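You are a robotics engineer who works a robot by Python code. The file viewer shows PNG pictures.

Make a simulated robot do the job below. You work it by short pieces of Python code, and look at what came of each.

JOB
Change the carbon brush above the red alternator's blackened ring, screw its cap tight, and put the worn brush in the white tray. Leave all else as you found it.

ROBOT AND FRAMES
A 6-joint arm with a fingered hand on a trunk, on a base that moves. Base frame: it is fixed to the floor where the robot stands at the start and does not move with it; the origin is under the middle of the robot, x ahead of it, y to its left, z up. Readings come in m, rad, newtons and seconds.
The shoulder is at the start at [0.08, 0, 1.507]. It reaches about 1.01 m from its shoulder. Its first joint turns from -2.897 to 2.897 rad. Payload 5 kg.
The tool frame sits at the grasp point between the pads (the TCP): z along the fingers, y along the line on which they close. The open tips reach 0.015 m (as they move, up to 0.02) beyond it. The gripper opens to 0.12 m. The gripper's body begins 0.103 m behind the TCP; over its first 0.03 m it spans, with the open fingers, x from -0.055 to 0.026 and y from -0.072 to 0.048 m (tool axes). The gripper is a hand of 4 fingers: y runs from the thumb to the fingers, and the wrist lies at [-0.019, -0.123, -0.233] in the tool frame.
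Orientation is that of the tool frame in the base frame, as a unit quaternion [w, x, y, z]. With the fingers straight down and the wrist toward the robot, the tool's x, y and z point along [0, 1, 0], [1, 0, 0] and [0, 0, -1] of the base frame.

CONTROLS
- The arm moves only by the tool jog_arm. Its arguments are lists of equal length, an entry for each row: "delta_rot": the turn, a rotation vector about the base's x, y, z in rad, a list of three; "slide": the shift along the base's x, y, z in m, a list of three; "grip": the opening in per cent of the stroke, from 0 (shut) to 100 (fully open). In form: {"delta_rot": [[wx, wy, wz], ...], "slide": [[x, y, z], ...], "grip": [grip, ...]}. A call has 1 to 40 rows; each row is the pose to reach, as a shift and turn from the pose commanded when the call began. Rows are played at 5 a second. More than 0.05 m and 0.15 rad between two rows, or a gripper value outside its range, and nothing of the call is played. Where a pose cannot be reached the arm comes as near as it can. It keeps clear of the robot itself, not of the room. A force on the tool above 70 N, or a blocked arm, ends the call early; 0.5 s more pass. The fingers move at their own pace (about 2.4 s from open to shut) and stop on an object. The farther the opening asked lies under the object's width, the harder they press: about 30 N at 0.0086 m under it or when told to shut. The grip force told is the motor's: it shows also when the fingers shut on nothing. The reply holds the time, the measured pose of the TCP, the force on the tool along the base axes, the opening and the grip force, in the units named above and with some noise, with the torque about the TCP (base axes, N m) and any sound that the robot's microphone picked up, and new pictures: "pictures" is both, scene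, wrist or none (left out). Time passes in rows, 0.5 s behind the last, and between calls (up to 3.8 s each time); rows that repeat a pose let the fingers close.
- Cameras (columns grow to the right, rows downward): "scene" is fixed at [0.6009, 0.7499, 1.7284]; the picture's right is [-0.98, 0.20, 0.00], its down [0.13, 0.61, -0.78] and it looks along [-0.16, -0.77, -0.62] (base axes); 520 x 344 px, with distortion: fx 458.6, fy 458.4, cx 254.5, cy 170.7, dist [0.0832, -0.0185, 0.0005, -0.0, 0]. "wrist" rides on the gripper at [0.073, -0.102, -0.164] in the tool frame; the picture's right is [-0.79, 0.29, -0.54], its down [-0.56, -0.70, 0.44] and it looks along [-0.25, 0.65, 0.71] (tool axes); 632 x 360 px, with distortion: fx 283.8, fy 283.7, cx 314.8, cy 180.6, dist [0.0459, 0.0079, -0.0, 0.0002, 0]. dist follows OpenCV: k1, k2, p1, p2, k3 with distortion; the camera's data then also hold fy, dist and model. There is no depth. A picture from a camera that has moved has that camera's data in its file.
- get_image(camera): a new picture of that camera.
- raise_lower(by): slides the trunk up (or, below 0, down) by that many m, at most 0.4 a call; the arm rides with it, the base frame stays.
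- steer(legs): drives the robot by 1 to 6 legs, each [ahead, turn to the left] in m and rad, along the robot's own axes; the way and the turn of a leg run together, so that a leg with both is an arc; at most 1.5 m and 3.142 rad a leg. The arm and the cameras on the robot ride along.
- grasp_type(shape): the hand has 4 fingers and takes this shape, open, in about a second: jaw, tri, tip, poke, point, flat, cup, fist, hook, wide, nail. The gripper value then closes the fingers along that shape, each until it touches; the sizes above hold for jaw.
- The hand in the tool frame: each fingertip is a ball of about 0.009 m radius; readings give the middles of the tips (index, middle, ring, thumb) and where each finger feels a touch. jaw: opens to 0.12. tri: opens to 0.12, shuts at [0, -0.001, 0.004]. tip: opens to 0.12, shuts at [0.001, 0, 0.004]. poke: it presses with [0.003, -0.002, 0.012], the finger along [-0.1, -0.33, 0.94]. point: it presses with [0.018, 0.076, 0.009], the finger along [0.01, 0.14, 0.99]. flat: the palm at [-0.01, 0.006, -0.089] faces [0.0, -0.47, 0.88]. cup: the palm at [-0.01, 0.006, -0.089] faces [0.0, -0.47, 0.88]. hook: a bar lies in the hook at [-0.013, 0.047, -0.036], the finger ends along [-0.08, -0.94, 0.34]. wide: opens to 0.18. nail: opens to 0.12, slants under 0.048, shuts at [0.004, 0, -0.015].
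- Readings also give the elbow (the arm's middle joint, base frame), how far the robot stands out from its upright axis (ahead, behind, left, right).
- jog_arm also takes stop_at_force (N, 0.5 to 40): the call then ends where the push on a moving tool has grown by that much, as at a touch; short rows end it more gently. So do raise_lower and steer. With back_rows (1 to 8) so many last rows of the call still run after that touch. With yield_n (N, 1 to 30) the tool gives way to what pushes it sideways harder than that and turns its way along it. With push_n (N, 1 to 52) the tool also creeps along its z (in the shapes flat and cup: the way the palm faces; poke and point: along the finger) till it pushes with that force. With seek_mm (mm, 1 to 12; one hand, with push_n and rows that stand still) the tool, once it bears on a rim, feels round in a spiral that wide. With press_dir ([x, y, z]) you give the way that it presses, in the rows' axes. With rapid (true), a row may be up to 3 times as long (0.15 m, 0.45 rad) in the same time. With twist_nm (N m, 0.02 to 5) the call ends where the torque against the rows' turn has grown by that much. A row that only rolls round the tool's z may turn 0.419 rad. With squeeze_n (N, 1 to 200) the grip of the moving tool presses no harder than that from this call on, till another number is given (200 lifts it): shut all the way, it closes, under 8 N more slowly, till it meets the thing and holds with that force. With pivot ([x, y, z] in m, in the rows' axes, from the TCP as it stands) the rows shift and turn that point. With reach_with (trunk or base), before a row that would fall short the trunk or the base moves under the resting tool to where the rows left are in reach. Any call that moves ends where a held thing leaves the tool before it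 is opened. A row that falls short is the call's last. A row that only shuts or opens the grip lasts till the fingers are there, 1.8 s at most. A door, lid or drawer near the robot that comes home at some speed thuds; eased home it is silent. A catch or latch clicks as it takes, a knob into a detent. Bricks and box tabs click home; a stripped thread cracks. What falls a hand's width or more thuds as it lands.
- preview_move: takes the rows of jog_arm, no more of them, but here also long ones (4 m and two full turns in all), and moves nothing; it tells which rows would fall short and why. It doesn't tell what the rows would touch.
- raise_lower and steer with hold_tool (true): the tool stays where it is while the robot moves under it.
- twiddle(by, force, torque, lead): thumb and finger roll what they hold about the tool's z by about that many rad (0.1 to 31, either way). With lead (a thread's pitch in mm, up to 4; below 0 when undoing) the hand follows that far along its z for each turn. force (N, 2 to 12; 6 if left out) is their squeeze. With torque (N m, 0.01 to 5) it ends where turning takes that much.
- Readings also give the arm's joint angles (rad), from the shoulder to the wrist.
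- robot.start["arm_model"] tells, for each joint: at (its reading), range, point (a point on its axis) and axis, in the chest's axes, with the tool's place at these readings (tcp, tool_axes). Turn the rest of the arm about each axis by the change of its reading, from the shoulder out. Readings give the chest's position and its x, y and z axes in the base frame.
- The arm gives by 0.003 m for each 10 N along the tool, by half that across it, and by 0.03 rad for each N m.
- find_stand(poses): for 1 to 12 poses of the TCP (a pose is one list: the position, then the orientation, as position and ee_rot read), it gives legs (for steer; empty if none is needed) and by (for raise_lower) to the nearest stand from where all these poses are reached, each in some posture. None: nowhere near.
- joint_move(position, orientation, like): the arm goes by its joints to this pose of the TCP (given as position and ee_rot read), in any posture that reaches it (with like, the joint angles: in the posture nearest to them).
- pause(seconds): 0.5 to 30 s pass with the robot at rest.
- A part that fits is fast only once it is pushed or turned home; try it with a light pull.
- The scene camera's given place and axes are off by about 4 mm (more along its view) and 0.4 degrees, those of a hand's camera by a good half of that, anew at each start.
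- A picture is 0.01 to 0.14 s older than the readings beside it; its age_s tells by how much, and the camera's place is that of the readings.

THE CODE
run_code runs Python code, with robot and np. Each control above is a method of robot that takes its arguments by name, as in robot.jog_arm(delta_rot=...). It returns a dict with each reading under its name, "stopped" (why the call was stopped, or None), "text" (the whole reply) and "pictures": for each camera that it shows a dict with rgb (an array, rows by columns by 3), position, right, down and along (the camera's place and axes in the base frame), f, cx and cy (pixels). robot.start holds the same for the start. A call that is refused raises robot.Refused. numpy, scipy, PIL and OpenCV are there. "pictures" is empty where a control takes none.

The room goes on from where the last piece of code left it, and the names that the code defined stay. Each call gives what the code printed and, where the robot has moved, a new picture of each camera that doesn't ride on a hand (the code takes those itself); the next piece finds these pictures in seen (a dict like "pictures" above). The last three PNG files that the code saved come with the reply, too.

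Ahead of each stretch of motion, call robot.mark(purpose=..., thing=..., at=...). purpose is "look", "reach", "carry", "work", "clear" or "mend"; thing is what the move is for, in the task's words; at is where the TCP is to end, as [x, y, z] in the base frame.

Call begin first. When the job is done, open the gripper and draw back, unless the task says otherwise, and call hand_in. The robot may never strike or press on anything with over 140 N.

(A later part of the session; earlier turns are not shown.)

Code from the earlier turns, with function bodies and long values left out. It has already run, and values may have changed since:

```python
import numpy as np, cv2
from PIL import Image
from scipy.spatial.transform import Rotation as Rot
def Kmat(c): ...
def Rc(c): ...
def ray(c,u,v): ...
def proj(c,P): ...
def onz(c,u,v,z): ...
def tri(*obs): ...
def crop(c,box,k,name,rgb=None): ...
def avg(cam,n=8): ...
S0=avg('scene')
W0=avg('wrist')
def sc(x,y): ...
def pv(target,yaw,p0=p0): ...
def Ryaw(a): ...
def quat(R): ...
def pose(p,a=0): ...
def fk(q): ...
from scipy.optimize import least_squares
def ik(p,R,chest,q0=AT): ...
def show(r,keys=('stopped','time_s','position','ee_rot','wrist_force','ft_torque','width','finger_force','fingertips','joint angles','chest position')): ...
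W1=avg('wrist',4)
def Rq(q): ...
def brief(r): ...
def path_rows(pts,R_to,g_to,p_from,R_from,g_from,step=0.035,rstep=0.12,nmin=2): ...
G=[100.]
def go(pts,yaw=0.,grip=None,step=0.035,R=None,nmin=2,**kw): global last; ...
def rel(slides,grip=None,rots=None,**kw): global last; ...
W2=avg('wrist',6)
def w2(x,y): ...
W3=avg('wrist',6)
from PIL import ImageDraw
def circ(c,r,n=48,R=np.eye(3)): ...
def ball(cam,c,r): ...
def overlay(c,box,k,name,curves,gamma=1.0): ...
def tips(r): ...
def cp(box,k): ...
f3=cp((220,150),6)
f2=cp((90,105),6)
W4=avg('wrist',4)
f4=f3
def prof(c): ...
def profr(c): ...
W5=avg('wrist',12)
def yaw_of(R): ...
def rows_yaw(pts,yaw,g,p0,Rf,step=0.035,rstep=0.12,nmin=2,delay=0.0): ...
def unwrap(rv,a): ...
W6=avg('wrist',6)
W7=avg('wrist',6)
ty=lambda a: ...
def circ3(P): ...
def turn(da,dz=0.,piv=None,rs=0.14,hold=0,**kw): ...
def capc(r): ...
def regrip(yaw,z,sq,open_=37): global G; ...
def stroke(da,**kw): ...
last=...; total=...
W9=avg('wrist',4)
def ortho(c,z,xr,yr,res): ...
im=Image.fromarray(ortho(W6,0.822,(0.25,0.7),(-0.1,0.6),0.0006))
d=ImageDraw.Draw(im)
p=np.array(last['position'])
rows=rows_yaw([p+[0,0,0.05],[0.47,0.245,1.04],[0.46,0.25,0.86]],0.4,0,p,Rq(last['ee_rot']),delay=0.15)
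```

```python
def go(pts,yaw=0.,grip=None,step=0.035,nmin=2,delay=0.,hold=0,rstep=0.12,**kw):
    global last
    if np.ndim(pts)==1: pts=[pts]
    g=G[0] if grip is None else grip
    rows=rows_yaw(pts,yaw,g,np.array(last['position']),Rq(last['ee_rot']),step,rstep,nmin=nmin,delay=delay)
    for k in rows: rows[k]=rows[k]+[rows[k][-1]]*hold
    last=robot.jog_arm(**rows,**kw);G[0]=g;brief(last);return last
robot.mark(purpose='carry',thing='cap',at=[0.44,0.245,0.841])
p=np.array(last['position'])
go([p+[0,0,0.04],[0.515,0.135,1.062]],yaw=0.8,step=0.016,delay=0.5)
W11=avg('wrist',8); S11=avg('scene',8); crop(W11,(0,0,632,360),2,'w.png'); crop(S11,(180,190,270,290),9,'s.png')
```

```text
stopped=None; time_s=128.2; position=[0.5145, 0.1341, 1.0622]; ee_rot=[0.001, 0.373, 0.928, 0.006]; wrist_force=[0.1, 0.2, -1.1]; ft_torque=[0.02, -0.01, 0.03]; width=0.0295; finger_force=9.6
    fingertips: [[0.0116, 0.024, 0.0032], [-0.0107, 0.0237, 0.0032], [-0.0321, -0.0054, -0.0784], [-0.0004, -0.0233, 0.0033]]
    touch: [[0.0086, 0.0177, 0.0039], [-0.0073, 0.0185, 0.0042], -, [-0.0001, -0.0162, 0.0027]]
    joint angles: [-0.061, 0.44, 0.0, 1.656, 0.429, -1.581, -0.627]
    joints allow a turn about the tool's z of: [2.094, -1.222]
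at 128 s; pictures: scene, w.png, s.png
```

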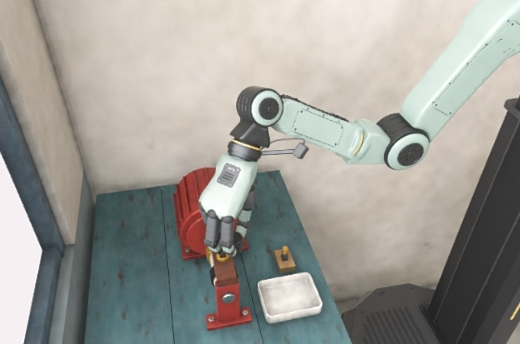

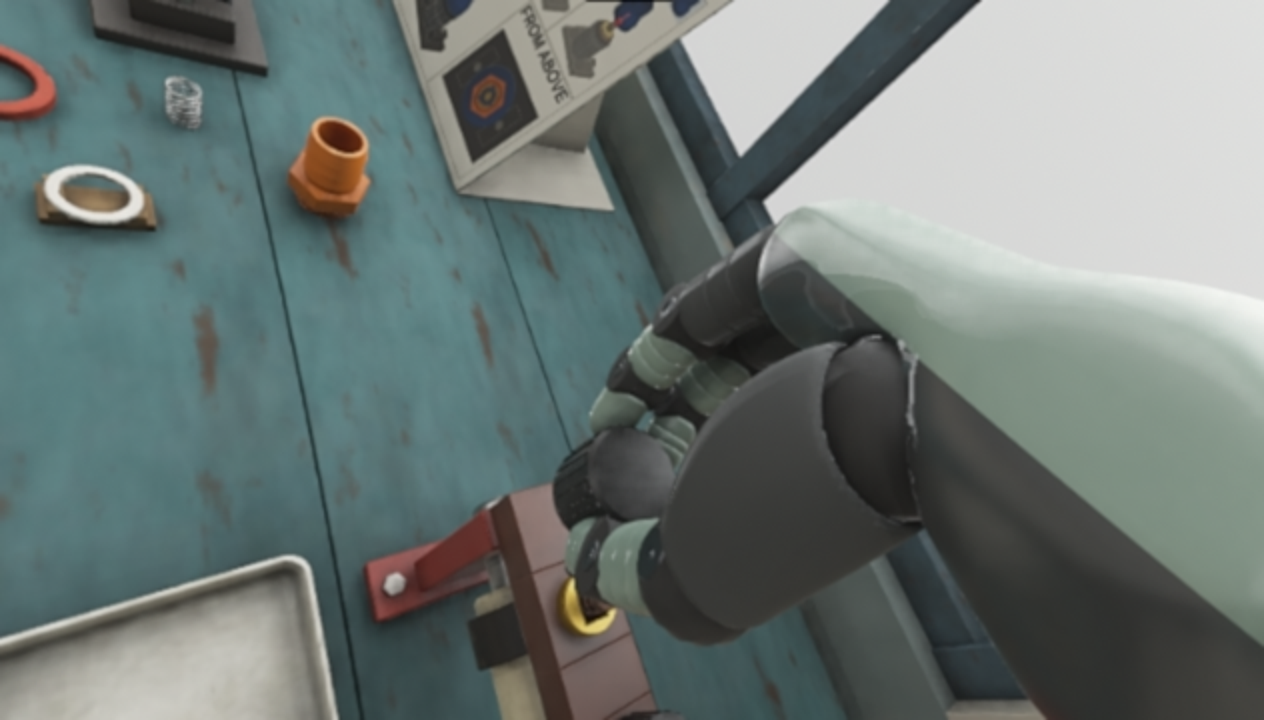

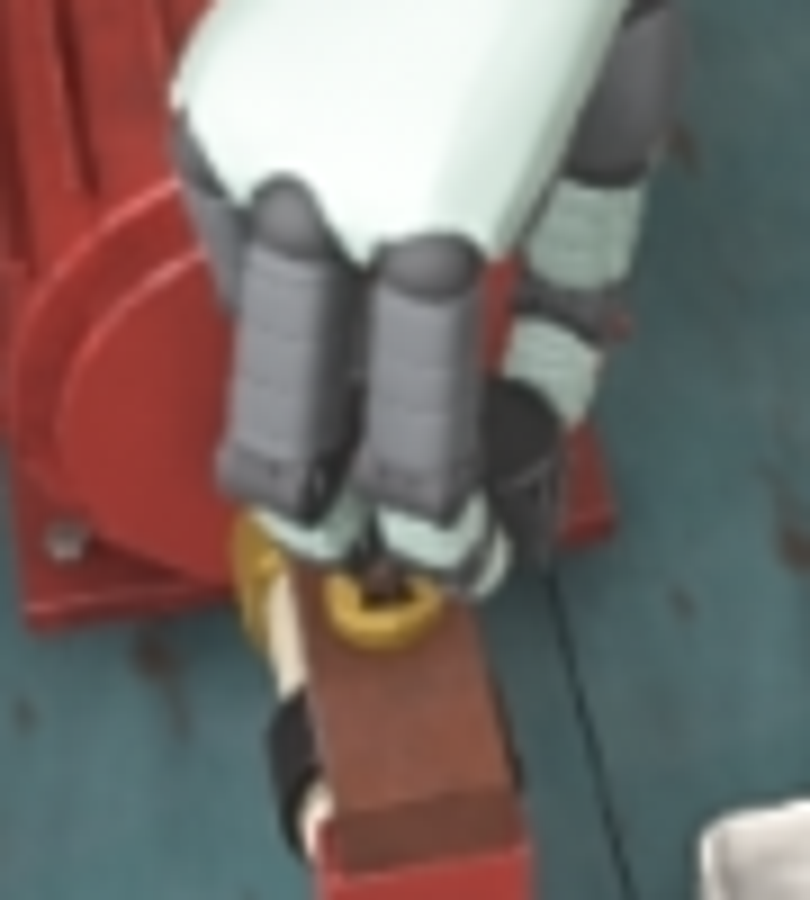

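```python
go([[0.445,0.24,1.03],[0.44,0.245,0.856]],yaw=0.45,step=0.04)
W12=avg('wrist',4)
rel([[0,0,-0.005*k] for k in range(1,6)],stop_at_force=2.5)
W13=avg('wrist',4); crop(W13,(220,150,420,340),5,'w.png')
```

```text
stopped=None; time_s=130.7; position=[0.4386, 0.2467, 0.8547]; ee_rot=[-0.001, 0.534, 0.845, -0.003]; wrist_force=[-0.3, -0.2, 0.5]; ft_torque=[0.01, 0.04, 0.02]; width=0.0294; finger_force=9.8
    fingertips: [[0.0114, 0.0245, 0.0052], [-0.0107, 0.0237, 0.0032], [-0.0321, -0.0054, -0.0784], [-0.0004, -0.0233, 0.0033]]
    touch: [[0.0089, 0.0173, 0.0058], [-0.0072, 0.0185, 0.005], -, [-0.0003, -0.0159, 0.003]]
    joint angles: [-0.403, 0.182, 0.0, 1.422, 0.03, -0.965, -0.052]
    joints allow a turn about the tool's z of: [1.92, -1.571]
stopped=stopped in row 5: the force on the tool changed by as much as was asked; the commanded pose now lies on the row's line, as far along as the tool got; time_s=132.2; position=[0.4392, 0.2464, 0.841]; ee_rot=[-0.001, 0.534, 0.845, -0.003]; wrist_force=[-0.5, 0.2, 0.0]; ft_torque=[0.0, -0.01, -0.01]; width=0.0301; finger_force=11.1
    fingertips: [[0.0117, 0.024, 0.0038], [-0.0107, 0.0237, 0.0032], [-0.0321, -0.0054, -0.0784], [-0.0004, -0.0233, 0.0033]]
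    touch: [[0.0076, 0.0173, 0.0043], [-0.0073, 0.0176, 0.004], -, [-0.0007, -0.0158, 0.0024]]
    joint angles: [-0.401, 0.185, 0.0, 1.377, 0.031, -0.922, -0.056]
    joints allow a turn about the tool's z of: [1.92, -1.571]
    stopped in row 5: the force on the tool changed by as much as was asked; the commanded pose now lies on the row's line, as far along as the tool got
at 132 s; pictures: scene, w.png
```

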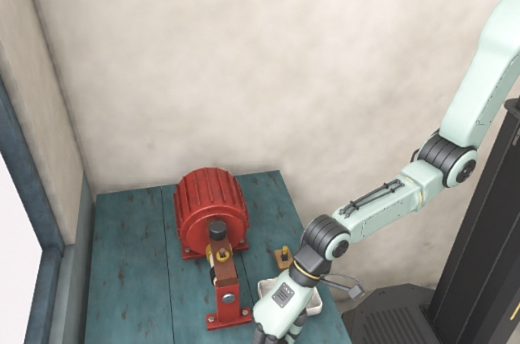

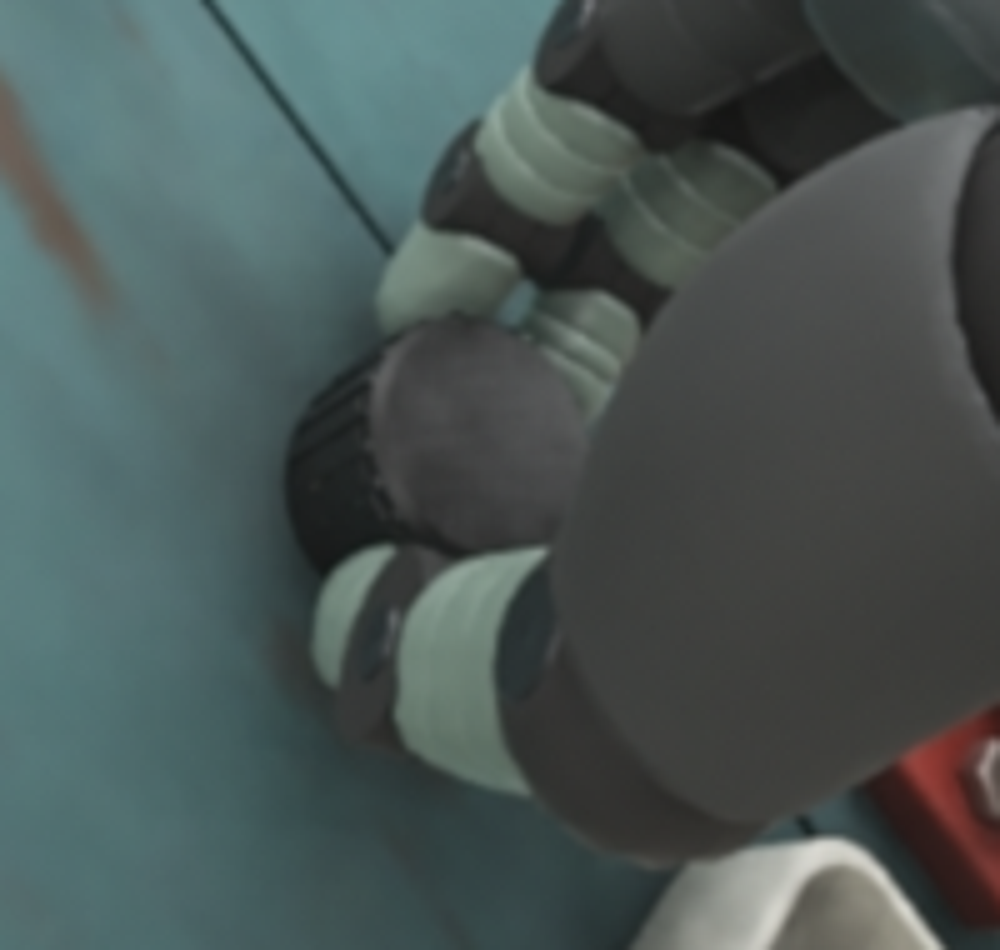

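```python
CAPSET=dict(p=np.array(last['position']),yaw=yaw_of(Rq(last['ee_rot'])))
S13=avg('scene',12); overlay(S13,(200,230,250,280),18,'s.png',[],0.7)
robot.mark(purpose='clear',thing='cap',at=[0.44,0.245,0.90])
rel([[0,0,-0.0005],[0,0,0.008],[0,0,0.03],[0,0,0.06]][:1],grip=42)
robot.mark(purpose='reach',thing='worn carbon brush',at=[0.533,0.102,1.03])
go([[0.44,0.243,1.01],[0.495,0.15,1.06]],yaw=0.1,step=0.04,delay=0.15)
last=robot.grasp_type(shape='tip'); G[0]=100; brief(last)
W14=avg('wrist',8); crop(W14,(0,0,632,360),2,'w.png')
```

```text
stopped=None; time_s=133.8; position=[0.4388, 0.246, 0.8409]; ee_rot=[-0.001, 0.534, 0.845, -0.003]; wrist_force=[0.2, 0.4, 0.0]; ft_torque=[0.01, -0.01, 0.04]; width=0.0502; finger_force=0.1
    fingertips: [[0.011, 0.0344, 0.0037], [-0.0103, 0.0344, 0.0041], [-0.0334, -0.0082, -0.0664], [0.0007, -0.0351, 0.0037]]
    joint angles: [-0.401, 0.185, 0.0, 1.374, 0.031, -0.92, -0.056]
    joints allow a turn about the tool's z of: [1.92, -1.571]
stopped=None; time_s=136.4; position=[0.4968, 0.1517, 1.0607]; ee_rot=[-0.002, 0.671, 0.741, 0.001]; wrist_force=[0.3, 0.8, 1.0]; ft_torque=[-0.03, 0.02, 0.0]; width=0.0502; finger_force=0.1
    fingertips: [[0.011, 0.0344, 0.0037], [-0.0103, 0.0344, 0.0041], [-0.0334, -0.0082, -0.0664], [0.0007, -0.0351, 0.0037]]
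    joint angles: [-0.255, 0.325, 0.0, 1.838, -0.087, -1.524, 0.127]
    joints allow a turn about the tool's z of: [1.396, -1.92]
stopped=None; time_s=137.3; position=[0.4968, 0.1516, 1.0607]; ee_rot=[-0.001, 0.67, 0.742, 0.0]; wrist_force=[0.5, -0.3, -0.7]; ft_torque=[-0.03, 0.0, -0.01]; width=0.111; finger_force=0.0
    fingertips: [[0.0008, 0.0647, 0.0039], [-0.0119, -0.003, -0.0507], [-0.0334, -0.0082, -0.0664], [-0.0003, -0.0697, 0.0019]]
    joint angles: [-0.255, 0.325, 0.0, 1.838, -0.089, -1.524, 0.127]
at 138 s; pictures: scene, s.png, w.png
```

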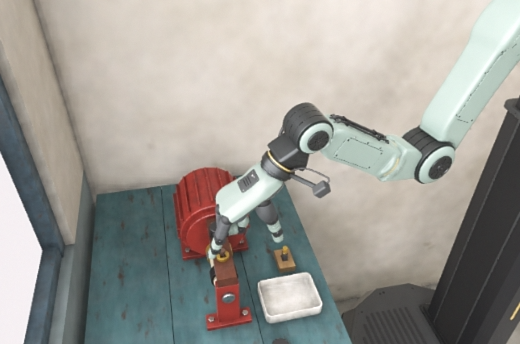

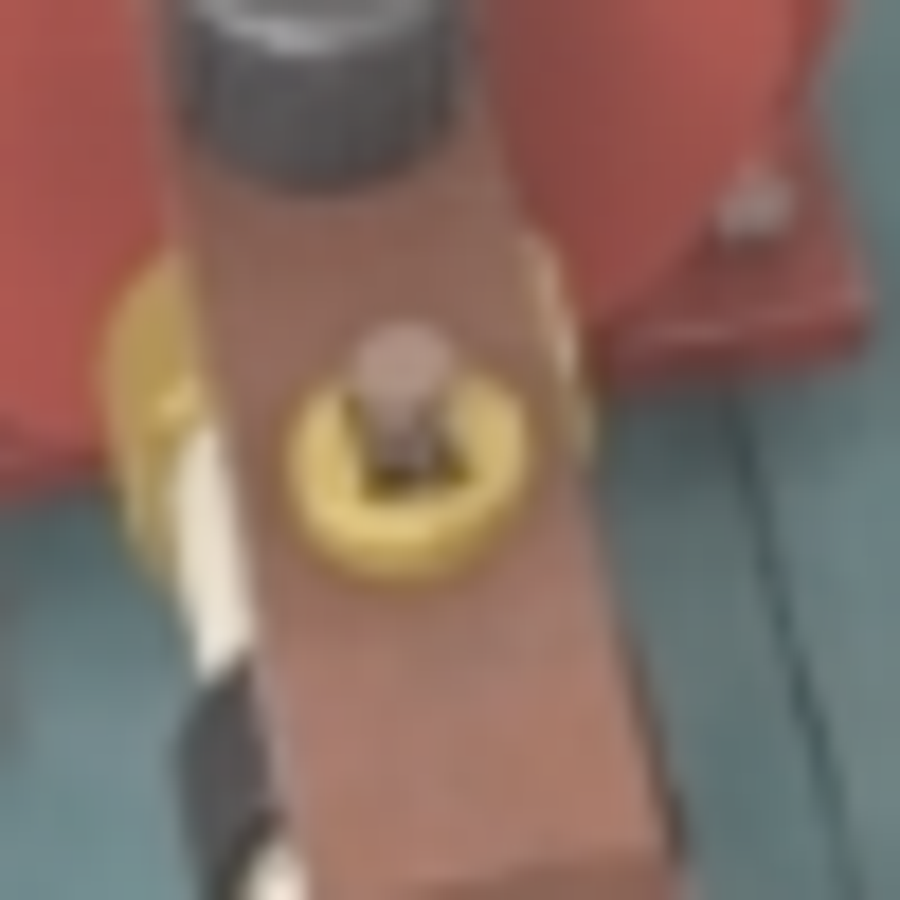

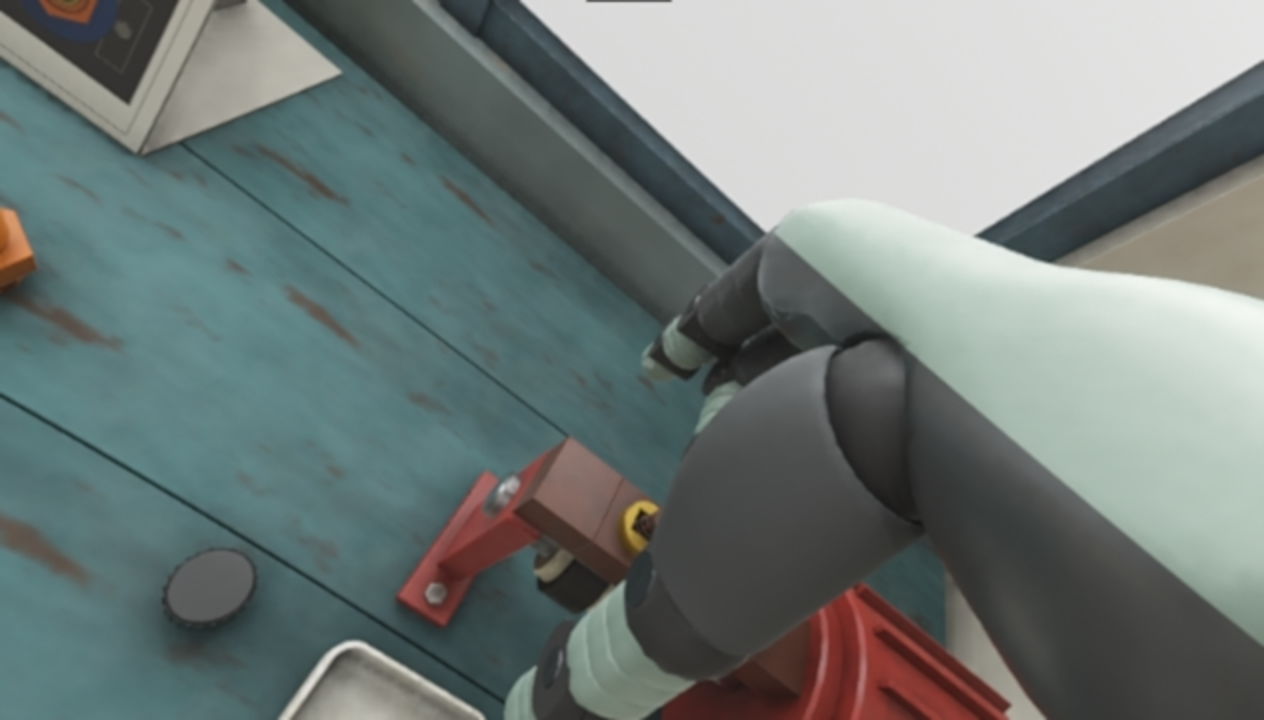

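```python
go([[0.533,0.102,1.055],[0.533,0.102,1.03]],yaw=0.0,grip=32,step=0.02,hold=2)
W15=avg('wrist',12); overlay(W15,(250,200,350,300),11,'w.png',[],0.7)
```

```text
stopped=None; time_s=142.5; position=[0.5315, 0.1006, 1.0295]; ee_rot=[0.003, 0.706, 0.708, -0.001]; wrist_force=[-0.3, 0.5, 0.1]; ft_torque=[0.01, 0.0, -0.01]; width=0.039; finger_force=0.1
    mean force: [-0.02, -0.16, 0.19]
    fingertips: [[0.0008, 0.0261, 0.0041], [-0.0125, -0.0044, -0.0562], [-0.0334, -0.0082, -0.0664], [0.0009, -0.027, 0.003]]
    joint angles: [-0.169, 0.347, 0.0, 1.703, -0.105, -1.408, 0.145]
    joints allow a turn about the tool's z of: [1.745, -2.269]
at 142 s; pictures: scene, w.png
```

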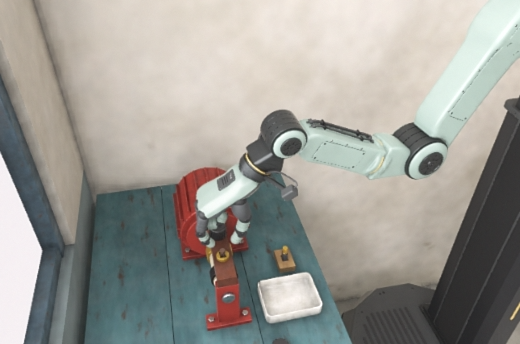

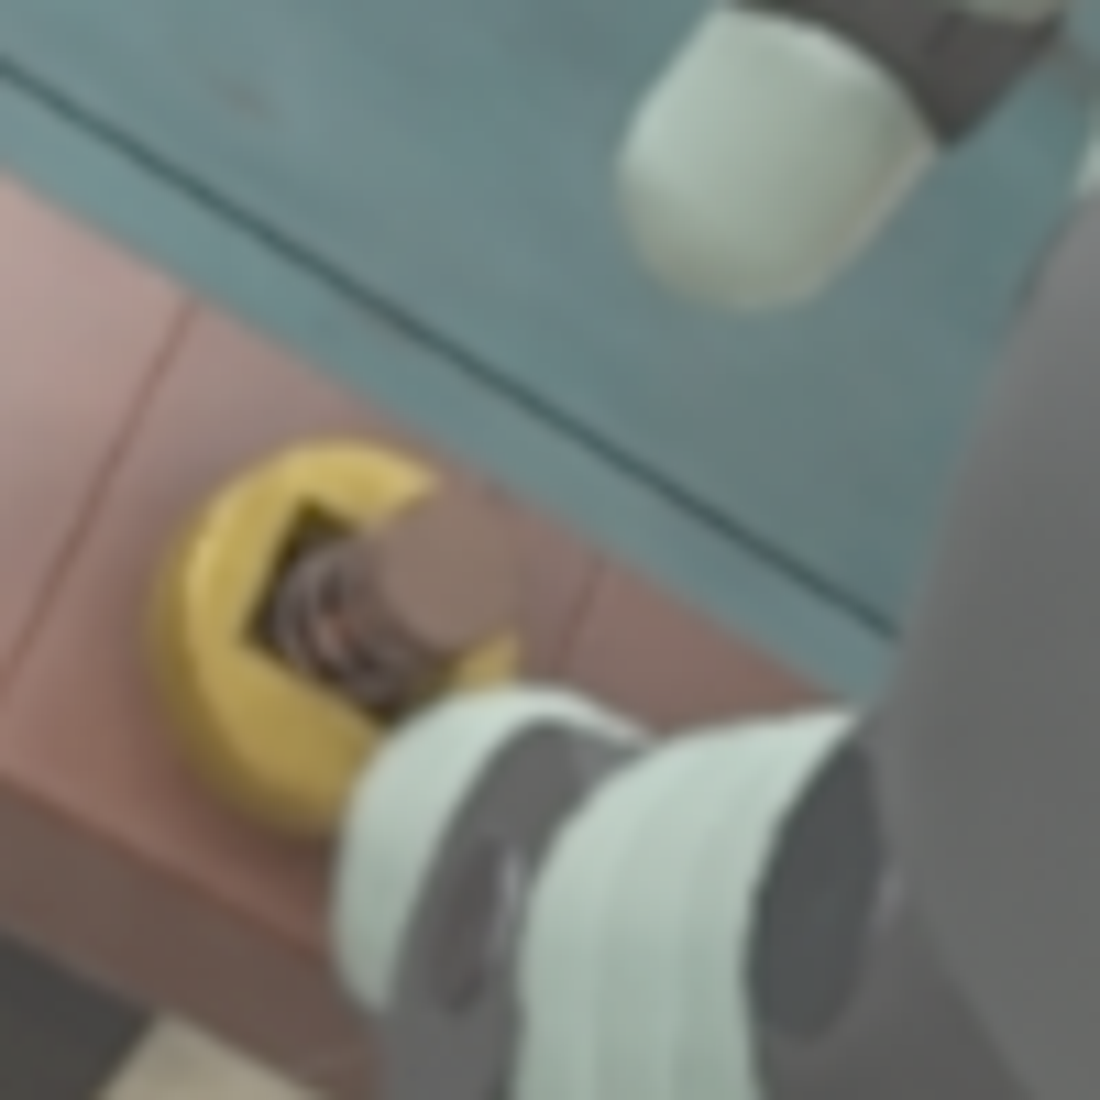

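```python
fb5=cp((25,165),10); fbs=cp((265,235),22); f15=cp((250,200),11); fs13=cp((200,230),18)
CAMS=dict(S=S0,W0=W0,W1=W1,W2=W2,W3=W3,W4=W4,W5=W5,W6=W6,W7=W7,W11=W11,W14=W14,W15=W15)
OBS={
'c1':[('S',*sc(245,640)),('W2',*f2(441,73)),('W3',*f3(60,367)),('W4',*f4(135,233)),('W14',*w2(568,436)),('W7',*w2(400,590))][:5],
'c2':[('S',*sc(425,607)),('W2',*f2(283,211)),('W6',*w2(657,447)),('W11',*w2(510,494))],
'bolt':[('S',*sc(495,920)),('W2',*f2(193,655)),('W5',*w2(526,498)),('W6',*w2(511,502)),('W11',*w2(394,583)),('W14',*w2(435,592)),('W7',*w2(422,704))],
'bolt2':[('S',*sc(191,980)),('W7',*w2(331,591))],
'ba':[('S',*fbs(195,335)),('W5',*fb5(315,735)),('W1',*w2(78,318))],
'bb':[('W5',*fb5(103,357)),('W1',*w2(20,352)),('W6',*w2(66,416))],
'bc':[('S',*fbs(680,675)),('W5',*fb5(897,133)),('W6',*w2(219,370))],
'bd':[('S',*fbs(330,745)),('W5',*fb5(1080,455)),('W6',*w2(257,432)),('W2',*w2(280,679))],
'newhead':[('S',*fbs(445,280)),('W5',*fb5(622,238)),('W6',*w2(165,394)),('W7',*w2(731,676))],
'capN':[('S',*sc(293,350)),('W2',*f2(713,254)),('W3',*f3(433,644)),('W4',*f4(566,532)),('W7',*w2(585,499))],
'oldhead':[('S',*fs13(404,362)),('W15',*f15(450,567))],
'sA':[('S',*fs13(368,500)),('W15',*f15(308,497))],
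'sB':[('S',*fs13(470,482)),('W15',*f15(243,640))],
't1':[('S',97,193.5),('W0',297,162),('W1',*w2(630,250))],
}
def adj(c,e,dp=np.zeros(3)):
    R=Rc(c); c2=dict(c); c2['position']=c['position']+R.T@e[:3]+dp
    R2=Rot.from_rotvec(e[3:]).as_matrix()@R; c2['right'],c2['down'],c2['along']=R2; return c2
def bundle(OBS,CAMS,extra=None):
    names=list(OBS); wn=[k for k in CAMS if k!='S']
    X0=np.array([tri(*[(CAMS[k],u,v) for k,u,v in OBS[n]])[0] for n in names])
    def unpack(x):
        es,ew=x[:6],x[6:12]; dp=x[12:12+3*len(wn)].reshape(-1,3); X=x[12+3*len(wn):].reshape(-1,3)
        cs={k:adj(CAMS[k],ew,dp[i]) for i,k in enumerate(wn)}; cs['S']=adj(CAMS['S'],es); return es,ew,dp,X,cs
    def f(x):
        es,ew,dp,X,cs=unpack(x)
        r=[es[:3]/0.003,es[3:]/0.005,ew[:3]/0.0017,ew[3:]/0.003,dp.ravel()/0.0005]
        for n,P in zip(names,X):
            for k,u,v in OBS[n]: r.append((proj(cs[k],P)-[u,v])/0.5)
        if extra: r.append(extra(dict(zip(names,X)),cs))
        return np.concatenate(r)
    s=least_squares(f,np.r_[np.zeros(12+3*len(wn)),X0.ravel()],loss='soft_l1',x_scale=0.001)
    es,ew,dp,X,cs=unpack(s.x)
    for n,P in zip(names,X): print(n,P,[(k,tuple((proj(cs[k],P)-[u,v]).round(1).tolist())) for k,u,v in OBS[n]])
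    print('scene',es,'wrist',ew); return es,ew,dict(zip(names,X)),cs
ES,EW,PX,CS=bundle(OBS,CAMS)
```

```text
c1 [0.5546 0.1587 0.9768] [('S', (-0.4, -0.5)), ('W2', (-0.0, 0.2)), ('W3', (-0.2, 0.0)), ('W4', (-0.2, 0.0)), ('W14', (0.3, -0.2))]
c2 [0.5146 0.158  0.9773] [('S', (-0.8, -0.6)), ('W2', (-0.0, 0.3)), ('W6', (0.3, 0.1)), ('W11', (-0.3, -0.2))]
bolt [0.4959 0.1489 0.837 ] [('S', (0.4, 0.4)), ('W2', (-0.4, -0.0)), ('W5', (-0.2, -0.1)), ('W6', (0.3, 0.2)), ('W11', (0.2, -0.2)), ('W14', (0.3, 0.6)), ('W7', (0.0, -0.3))]
bolt2 [0.572  0.1496 0.8384] [('S', (0.3, -0.0)), ('W7', (-0.1, -0.1))]
ba [ 0.3899 -0.0148  0.836 ] [('S', (-0.0, 0.4)), ('W5', (-0.1, -0.1)), ('W1', (0.1, -0.1))]
bb [ 0.3518 -0.0152  0.8412] [('W5', (0.2, -0.2)), ('W1', (-0.0, -0.0)), ('W6', (-0.3, 0.2))]
bc [0.3487 0.045  0.8375] [('S', (-0.0, -0.0)), ('W5', (-0.2, 0.2)), ('W6', (0.2, -0.2))]
bd [0.3894 0.0453 0.8371] [('S', (-0.1, -0.3)), ('W5', (0.1, 0.1)), ('W6', (-0.2, 0.0)), ('W2', (-0.3, -0.2))]
newhead [0.3683 0.0152 0.8727] [('S', (0.4, 0.5)), ('W5', (-0.2, 0.1)), ('W6', (0.3, -0.2)), ('W7', (0.1, -0.4))]
capN [0.5343 0.1018 1.0046] [('S', (-0.6, -0.2)), ('W2', (0.4, 0.3)), ('W3', (-0.0, -0.5)), ('W4', (0.0, 0.0)), ('W7', (0.1, 1.2))]
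oldhead [0.5332 0.1016 0.9992] [('S', (0.1, 0.1)), ('W15', (0.1, -0.0))]
sA [0.5393 0.1091 0.9853] [('S', (0.1, 0.1)), ('W15', (0.0, -0.0))]
sB [0.5271 0.1091 0.9853] [('S', (0.2, 0.2)), ('W15', (0.1, -0.0))]
t1 [ 0.8422 -0.3471  0.8255] [('S', (0.0, -0.1)), ('W0', (0.2, -0.4)), ('W1', (-0.3, 0.4))]
scene [-0.0011 -0.0009 -0.      0.0024 -0.0029 -0.0018] wrist [ 0.0011 -0.0002  0.0017 -0.0026  0.0005  0.0004]
at 142 s; pictures: none, as the robot has not moved
```

```python
p=np.array(last['position']); d=np.array([0.5333,0.1008,0.9997])-p
rel([d*[0.5,0.5,0.25],d*[1,1,0.55],d*[1,1,0.85],d,d],grip=21,stop_at_force=4)
print(tips(last))
W16=avg('wrist',8); overlay(W16,(260,185,360,285),10,'w.png',[],0.7)
```

```text
stopped=None; time_s=144.1; position=[0.5329, 0.1026, 0.9981]; ee_rot=[0.002, 0.706, 0.708, -0.001]; wrist_force=[-0.2, 0.6, 0.2]; ft_torque=[0.02, 0.01, 0.01]; width=0.0224; finger_force=0.1
    fingertips: [[0.0021, 0.021, 0.0052], [-0.0108, -0.0038, -0.056], [-0.0334, -0.0082, -0.0664], [-0.0001, -0.0217, 0.0041]]
    joint angles: [-0.168, 0.328, 0.0, 1.637, -0.105, -1.326, 0.154]
    joints allow a turn about the tool's z of: [2.094, -2.094]
[[0.5539 0.1047 0.9929]
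 [0.5291 0.092  1.0541]
 [0.5247 0.0695 1.0646]
 [0.5112 0.1024 0.994 ]]
at 144 s; pictures: scene, w.png
```

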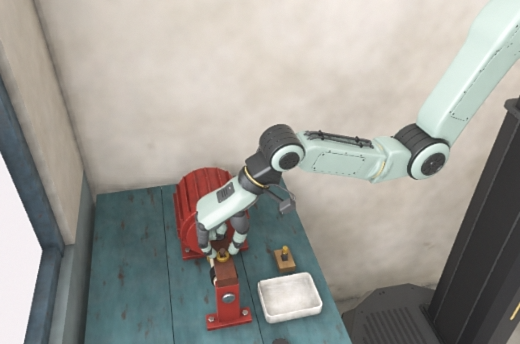

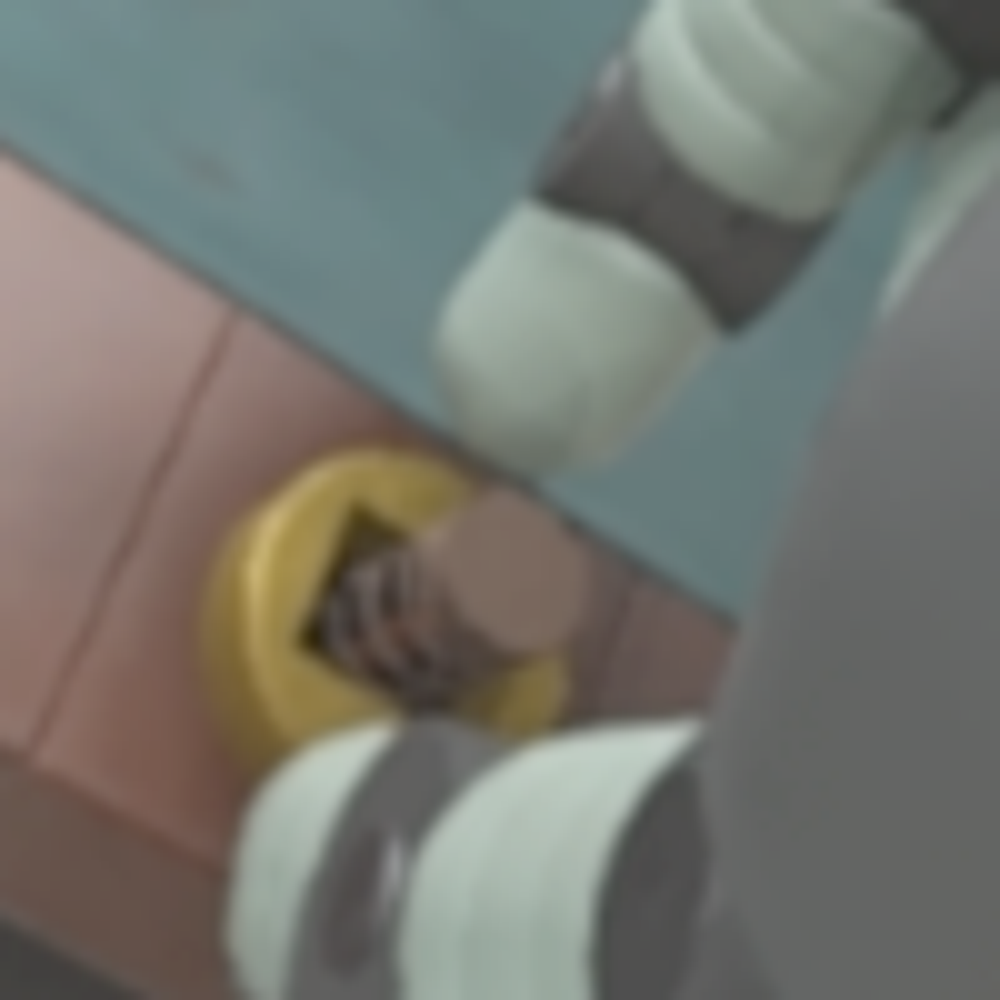

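```python
f16=cp((260,185),10)
W16a=adj(W16,EW)
print(onz(W16a,*f16(517,570),0.9992),onz(W16a,*f16(358,503),0.9853),onz(W16a,*f16(298,643),0.9853))
rel([[0.0005,-0.0018,0.0012]]*2)
print(tips(last))
```

```text
[0.5348 0.1009 0.9992] [0.5408 0.1088 0.9853] [0.5285 0.109  0.9853]
stopped=None; time_s=144.5; position=[0.533, 0.0988, 1.0005]; ee_rot=[0.003, 0.706, 0.708, -0.001]; wrist_force=[-0.4, -1.4, 0.4]; ft_torque=[-0.04, 0.0, -0.01]; width=0.0224; finger_force=0.1
    fingertips: [[0.0021, 0.021, 0.0052], [-0.0108, -0.0038, -0.056], [-0.0334, -0.0082, -0.0664], [-0.0001, -0.0217, 0.0041]]
    joint angles: [-0.164, 0.33, 0.0, 1.641, -0.103, -1.33, 0.148]
    joints allow a turn about the tool's z of: [2.094, -2.094]
[[0.554  0.1009 0.9953]
 [0.5291 0.0883 1.0565]
 [0.5247 0.0658 1.0671]
 [0.5113 0.0986 0.9963]]
at 145 s; pictures: scene
```

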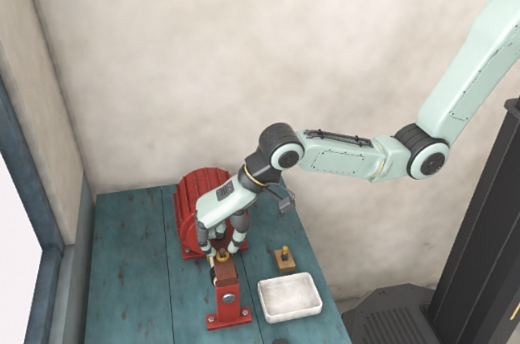

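```python
def tcp_from(c):
    Rcam=Rc(c); Mt=np.array([W0['right'],W0['down'],W0['along']])@Rq(robot.start['ee_rot'])
    u,_,vt=np.linalg.svd(Mt);Mt=u@vt
    Rt=Rcam.T@Mt; off=Rq(robot.start['ee_rot']).T@(W0['position']-np.array(robot.start['position']))
    return c['position']-Rt@off,Rt
W17=avg('wrist',8); print(tcp_from(W17)[0],tcp_from(W16)[0],tcp_from(W15)[0],tcp_from(W4)[0],tcp_from(W3)[0])
g=robot.get_image(camera='wrist'); print(g['text'],g['taken'])
overlay(W17,(260,185,360,285),10,'w.png',[],0.7)
```

```text
[0.5334 0.0995 1.0026] [0.5333 0.1028 1.0004] [0.53   0.1034 1.031 ] [0.5334 0.102  1.    ] [0.5336 0.1051 1.0375]
taken
at 145 s; pictures: w.png
```

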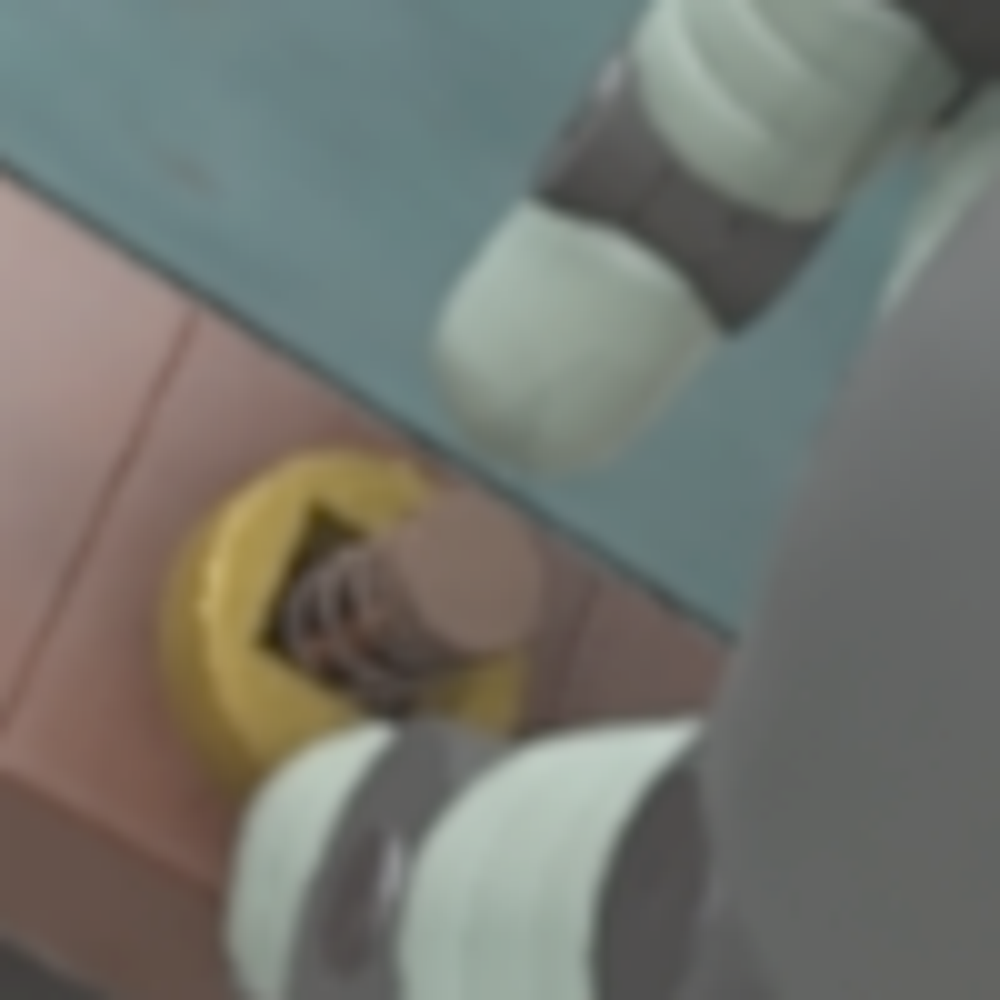

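```python
rel([[0,0.0003,0]]*3,grip=0,squeeze_n=8)
print(tips(last))
W18=avg('wrist',8); overlay(W18,(260,185,360,285),10,'w.png',[],0.7)
```

```text
stopped=None; time_s=146.4; position=[0.5326, 0.0992, 1.0]; ee_rot=[0.003, 0.706, 0.708, -0.001]; wrist_force=[0.0, -1.4, 0.0]; ft_torque=[-0.01, -0.01, -0.02]; width=0.0059; finger_force=7.7
    mean force: [0.4, -0.16, 0.33]
    fingertips: [[0.002, 0.0122, 0.0051], [-0.0115, -0.0041, -0.0672], [-0.0331, -0.0069, -0.0747], [-0.0005, -0.0138, 0.0034]]
    touch: [[0.0038, 0.0044, 0.0056], -, -, [0.0022, -0.0067, 0.0023]]
    joint angles: [-0.164, 0.328, 0.0, 1.642, -0.103, -1.328, 0.15]
    joints allow a turn about the tool's z of: [2.094, -2.094]
[[0.5448 0.1012 0.9949]
 [0.5283 0.0881 1.0673]
 [0.5256 0.0665 1.0749]
 [0.5188 0.0986 0.9966]]
at 146 s; pictures: scene, w.png
```

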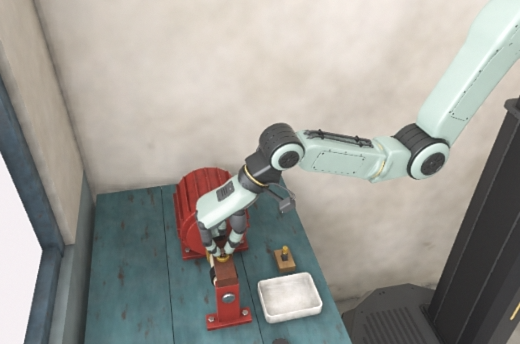

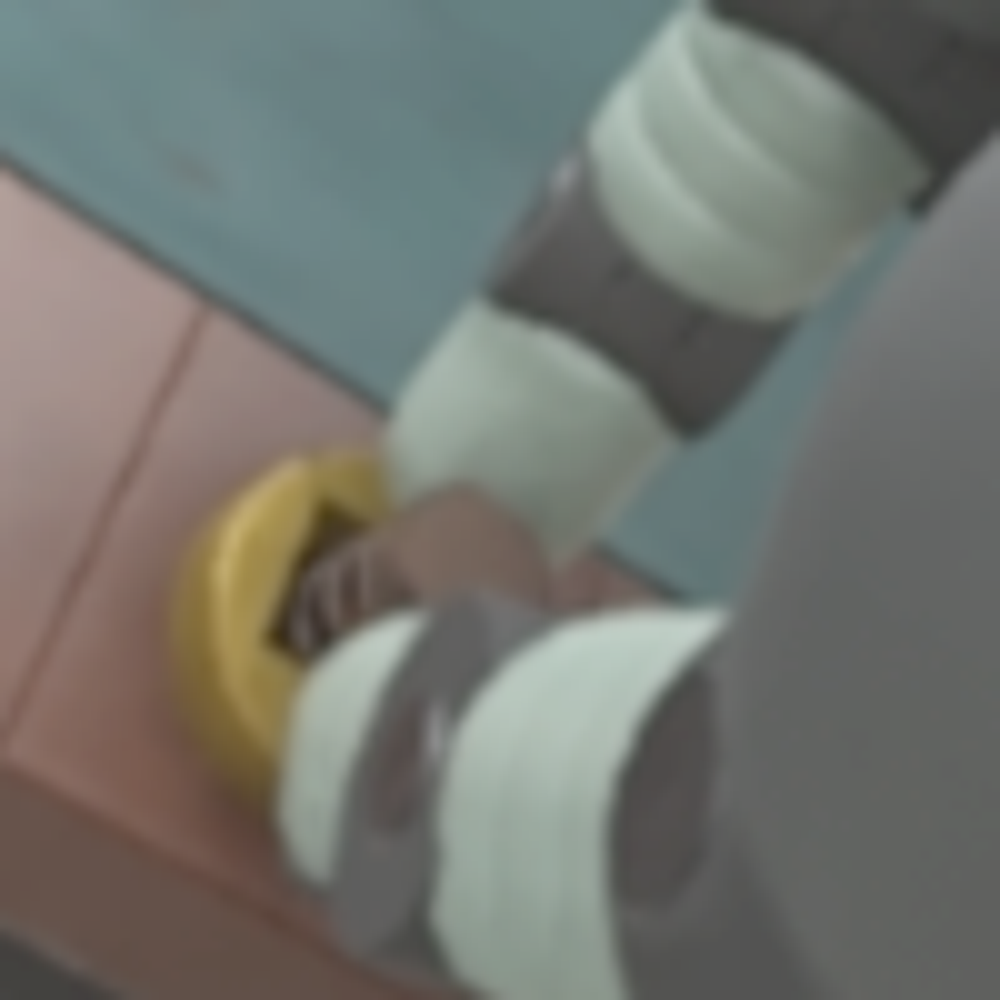

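```python
GR_OLD=dict(last)
robot.mark(purpose='carry',thing='worn carbon brush',at=[0.39,0.125,0.885])
rel([[0,0,z] for z in (0.003,0.007,0.012,0.018,0.025,0.033,0.042,0.052,0.06)],stop_at_force=6)
W19=avg('wrist',10); overlay(W19,(240,195,360,315),9,'w.png',[],0.7)
S19=avg('scene',8); overlay(S19,(190,210,260,280),13,'s.png',[],0.7)
```

```text
stopped=None; time_s=149.3; position=[0.5343, 0.0997, 1.0602]; ee_rot=[0.002, 0.706, 0.708, 0.0]; wrist_force=[-0.1, -0.2, -0.4]; ft_torque=[-0.01, 0.02, -0.02]; width=0.0057; finger_force=7.6
    fingertips: [[0.0024, 0.0111, 0.0056], [-0.0107, -0.0029, -0.0687], [-0.0324, -0.0044, -0.0782], [0.0001, -0.0128, 0.0028]]
    touch: [[0.0034, 0.0045, 0.0047], -, -, [0.0022, -0.0059, 0.0026]]
    joint angles: [-0.166, 0.382, 0.0, 1.749, -0.101, -1.487, 0.134]
    joints allow a turn about the tool's z of: [1.396, -2.269]
at 149 s; pictures: scene, w.png, s.png
```

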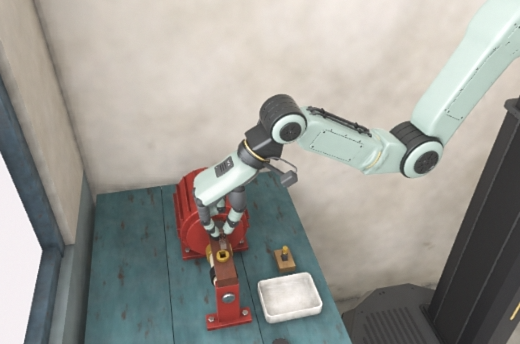

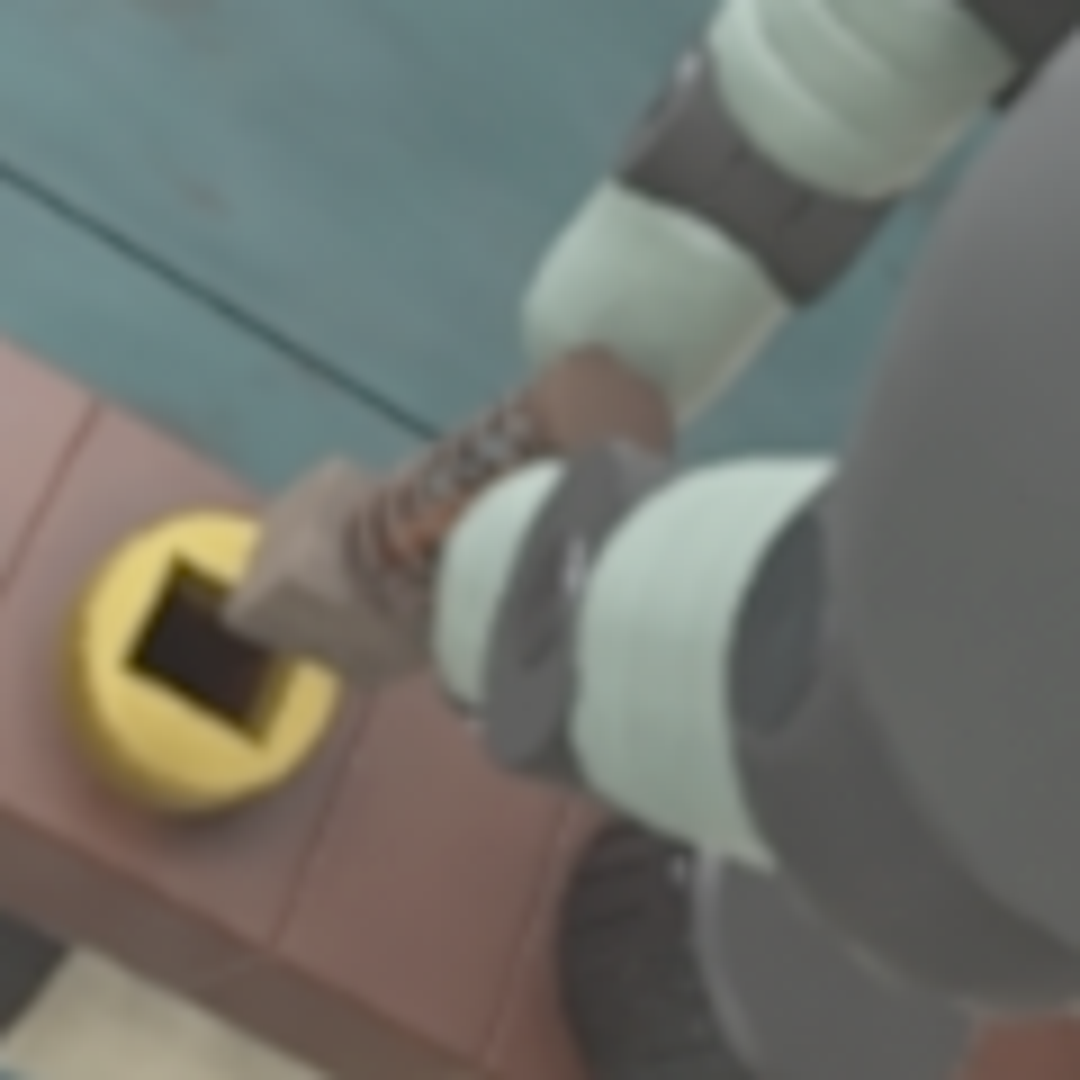

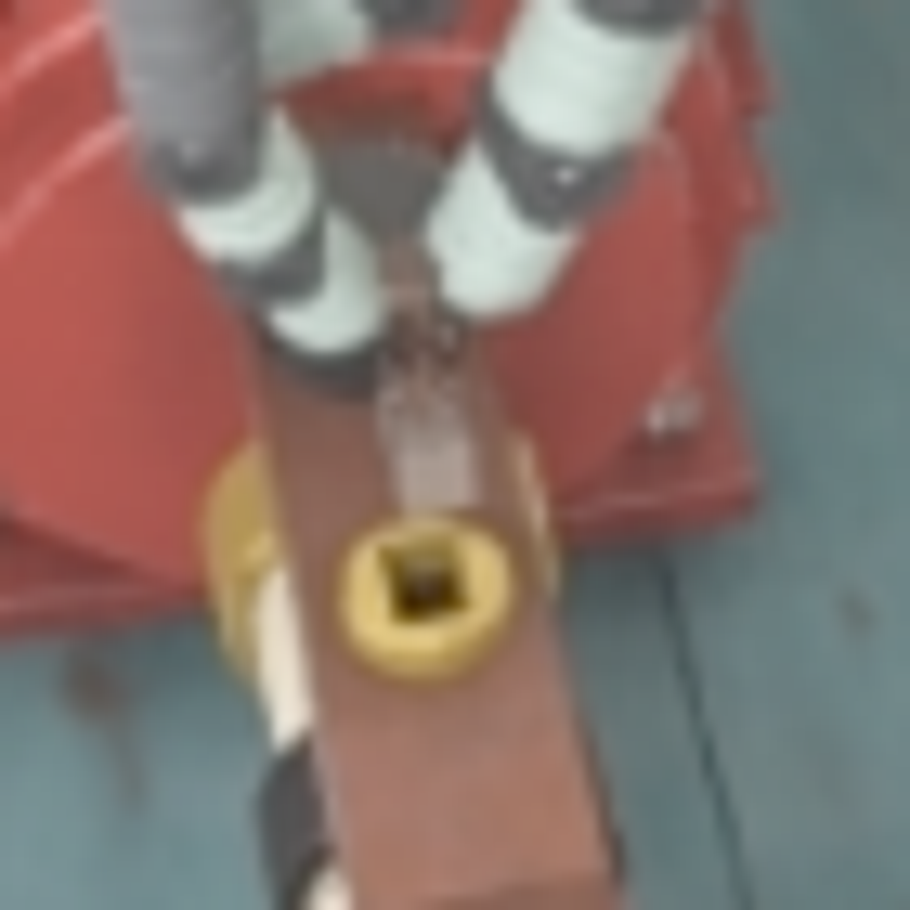

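```python
f19=cp((240,195),9); fs19=cp((190,210),13)
CAMS.update(W16=W16,W17=W17,W19=W19)
OBS['sA']+=[('W16',*f16(358,503)),('W17',*f16(316,500)),('W19',*f19(180,552))]
OBS['sB']+=[('W16',*f16(298,643)),('W17',*f16(254,642)),('W19',*f19(123,665))]
OBS['oldhead']+=[('W16',*f16(517,570)),('W17',*f16(472,570))]
OBS['sC']=[('W19',*f19(262,743)),('S',*fs19(452,537))]
ES,EW,PX,CS=bundle(OBS,CAMS)
Ry=np.array([[1,0,0],[0,0,1],[0,1,0.]])
cur=[circ([0.534,y,0.913],r,R=Ry) for y,r in ((-0.005,0.075),(-0.025,0.09),(-0.19,0.09))]
overlay(CS['S'],(160,160,270,280),8,'s.png',cur); overlay(CS['W1'],(60,10,260,200),5,'w.png',cur)
```

```text
c1 [0.5545 0.1587 0.9771] [('S', (-0.3, -0.3)), ('W2', (-0.0, 0.2)), ('W3', (-0.2, 0.0)), ('W4', (-0.2, 0.0)), ('W14', (0.3, -0.2))]
c2 [0.5145 0.158  0.9774] [('S', (-0.8, -0.5)), ('W2', (0.0, 0.4)), ('W6', (0.3, 0.1)), ('W11', (-0.3, -0.2))]
bolt [0.4959 0.1489 0.8374] [('S', (0.4, 0.4)), ('W2', (-0.4, -0.0)), ('W5', (-0.1, -0.0)), ('W6', (0.3, 0.2)), ('W11', (0.2, -0.2)), ('W14', (0.3, 0.7)), ('W7', (0.1, -0.2))]
bolt2 [0.572  0.1496 0.8391] [('S', (0.3, -0.0)), ('W7', (-0.1, -0.1))]
ba [ 0.39   -0.0148  0.8363] [('S', (-0.0, 0.5)), ('W5', (-0.1, -0.1)), ('W1', (0.1, -0.1))]
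bb [ 0.3519 -0.0152  0.8413] [('W5', (0.2, -0.2)), ('W1', (-0.1, -0.0)), ('W6', (-0.3, 0.2))]
bc [0.3489 0.0449 0.838 ] [('S', (-0.0, 0.0)), ('W5', (-0.2, 0.1)), ('W6', (0.2, -0.2))]
bd [0.3895 0.0452 0.8376] [('S', (-0.1, -0.3)), ('W5', (0.1, 0.1)), ('W6', (-0.2, 0.0)), ('W2', (-0.3, -0.2))]
newhead [0.3685 0.0151 0.8731] [('S', (0.4, 0.6)), ('W5', (-0.2, 0.1)), ('W6', (0.3, -0.2)), ('W7', (0.1, -0.4))]
capN [0.5343 0.1018 1.0047] [('S', (-0.5, -0.1)), ('W2', (0.4, 0.3)), ('W3', (-0.0, -0.5)), ('W4', (0.0, 0.0)), ('W7', (0.1, 1.2))]
oldhead [0.5334 0.1014 1.0002] [('S', (0.0, -0.1)), ('W15', (0.4, 0.1)), ('W16', (-0.1, 0.1)), ('W17', (-0.2, -0.2))]
sA [0.5396 0.109  0.9863] [('S', (-0.0, -0.0)), ('W15', (0.1, -0.1)), ('W16', (0.0, 0.0)), ('W17', (-0.1, 0.1)), ('W19', (-0.1, -0.0))]
sB [0.5273 0.1092 0.9864] [('S', (0.1, 0.1)), ('W15', (0.0, -0.1)), ('W16', (0.0, 0.2)), ('W17', (-0.0, 0.0)), ('W19', (0.1, -0.1))]
t1 [ 0.8421 -0.3468  0.8262] [('S', (0.1, -0.1)), ('W0', (0.2, -0.4)), ('W1', (-0.2, 0.4))]
sC [0.5278 0.093  0.9855] [('W19', (0.0, -0.0)), ('S', (0.1, 0.1))]
scene [-0.0013 -0.0013  0.      0.0025 -0.0029 -0.0019] wrist [ 0.0011 -0.0001  0.0016 -0.0033  0.0002  0.0005]
at 149 s; pictures: s.png, w.png
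```

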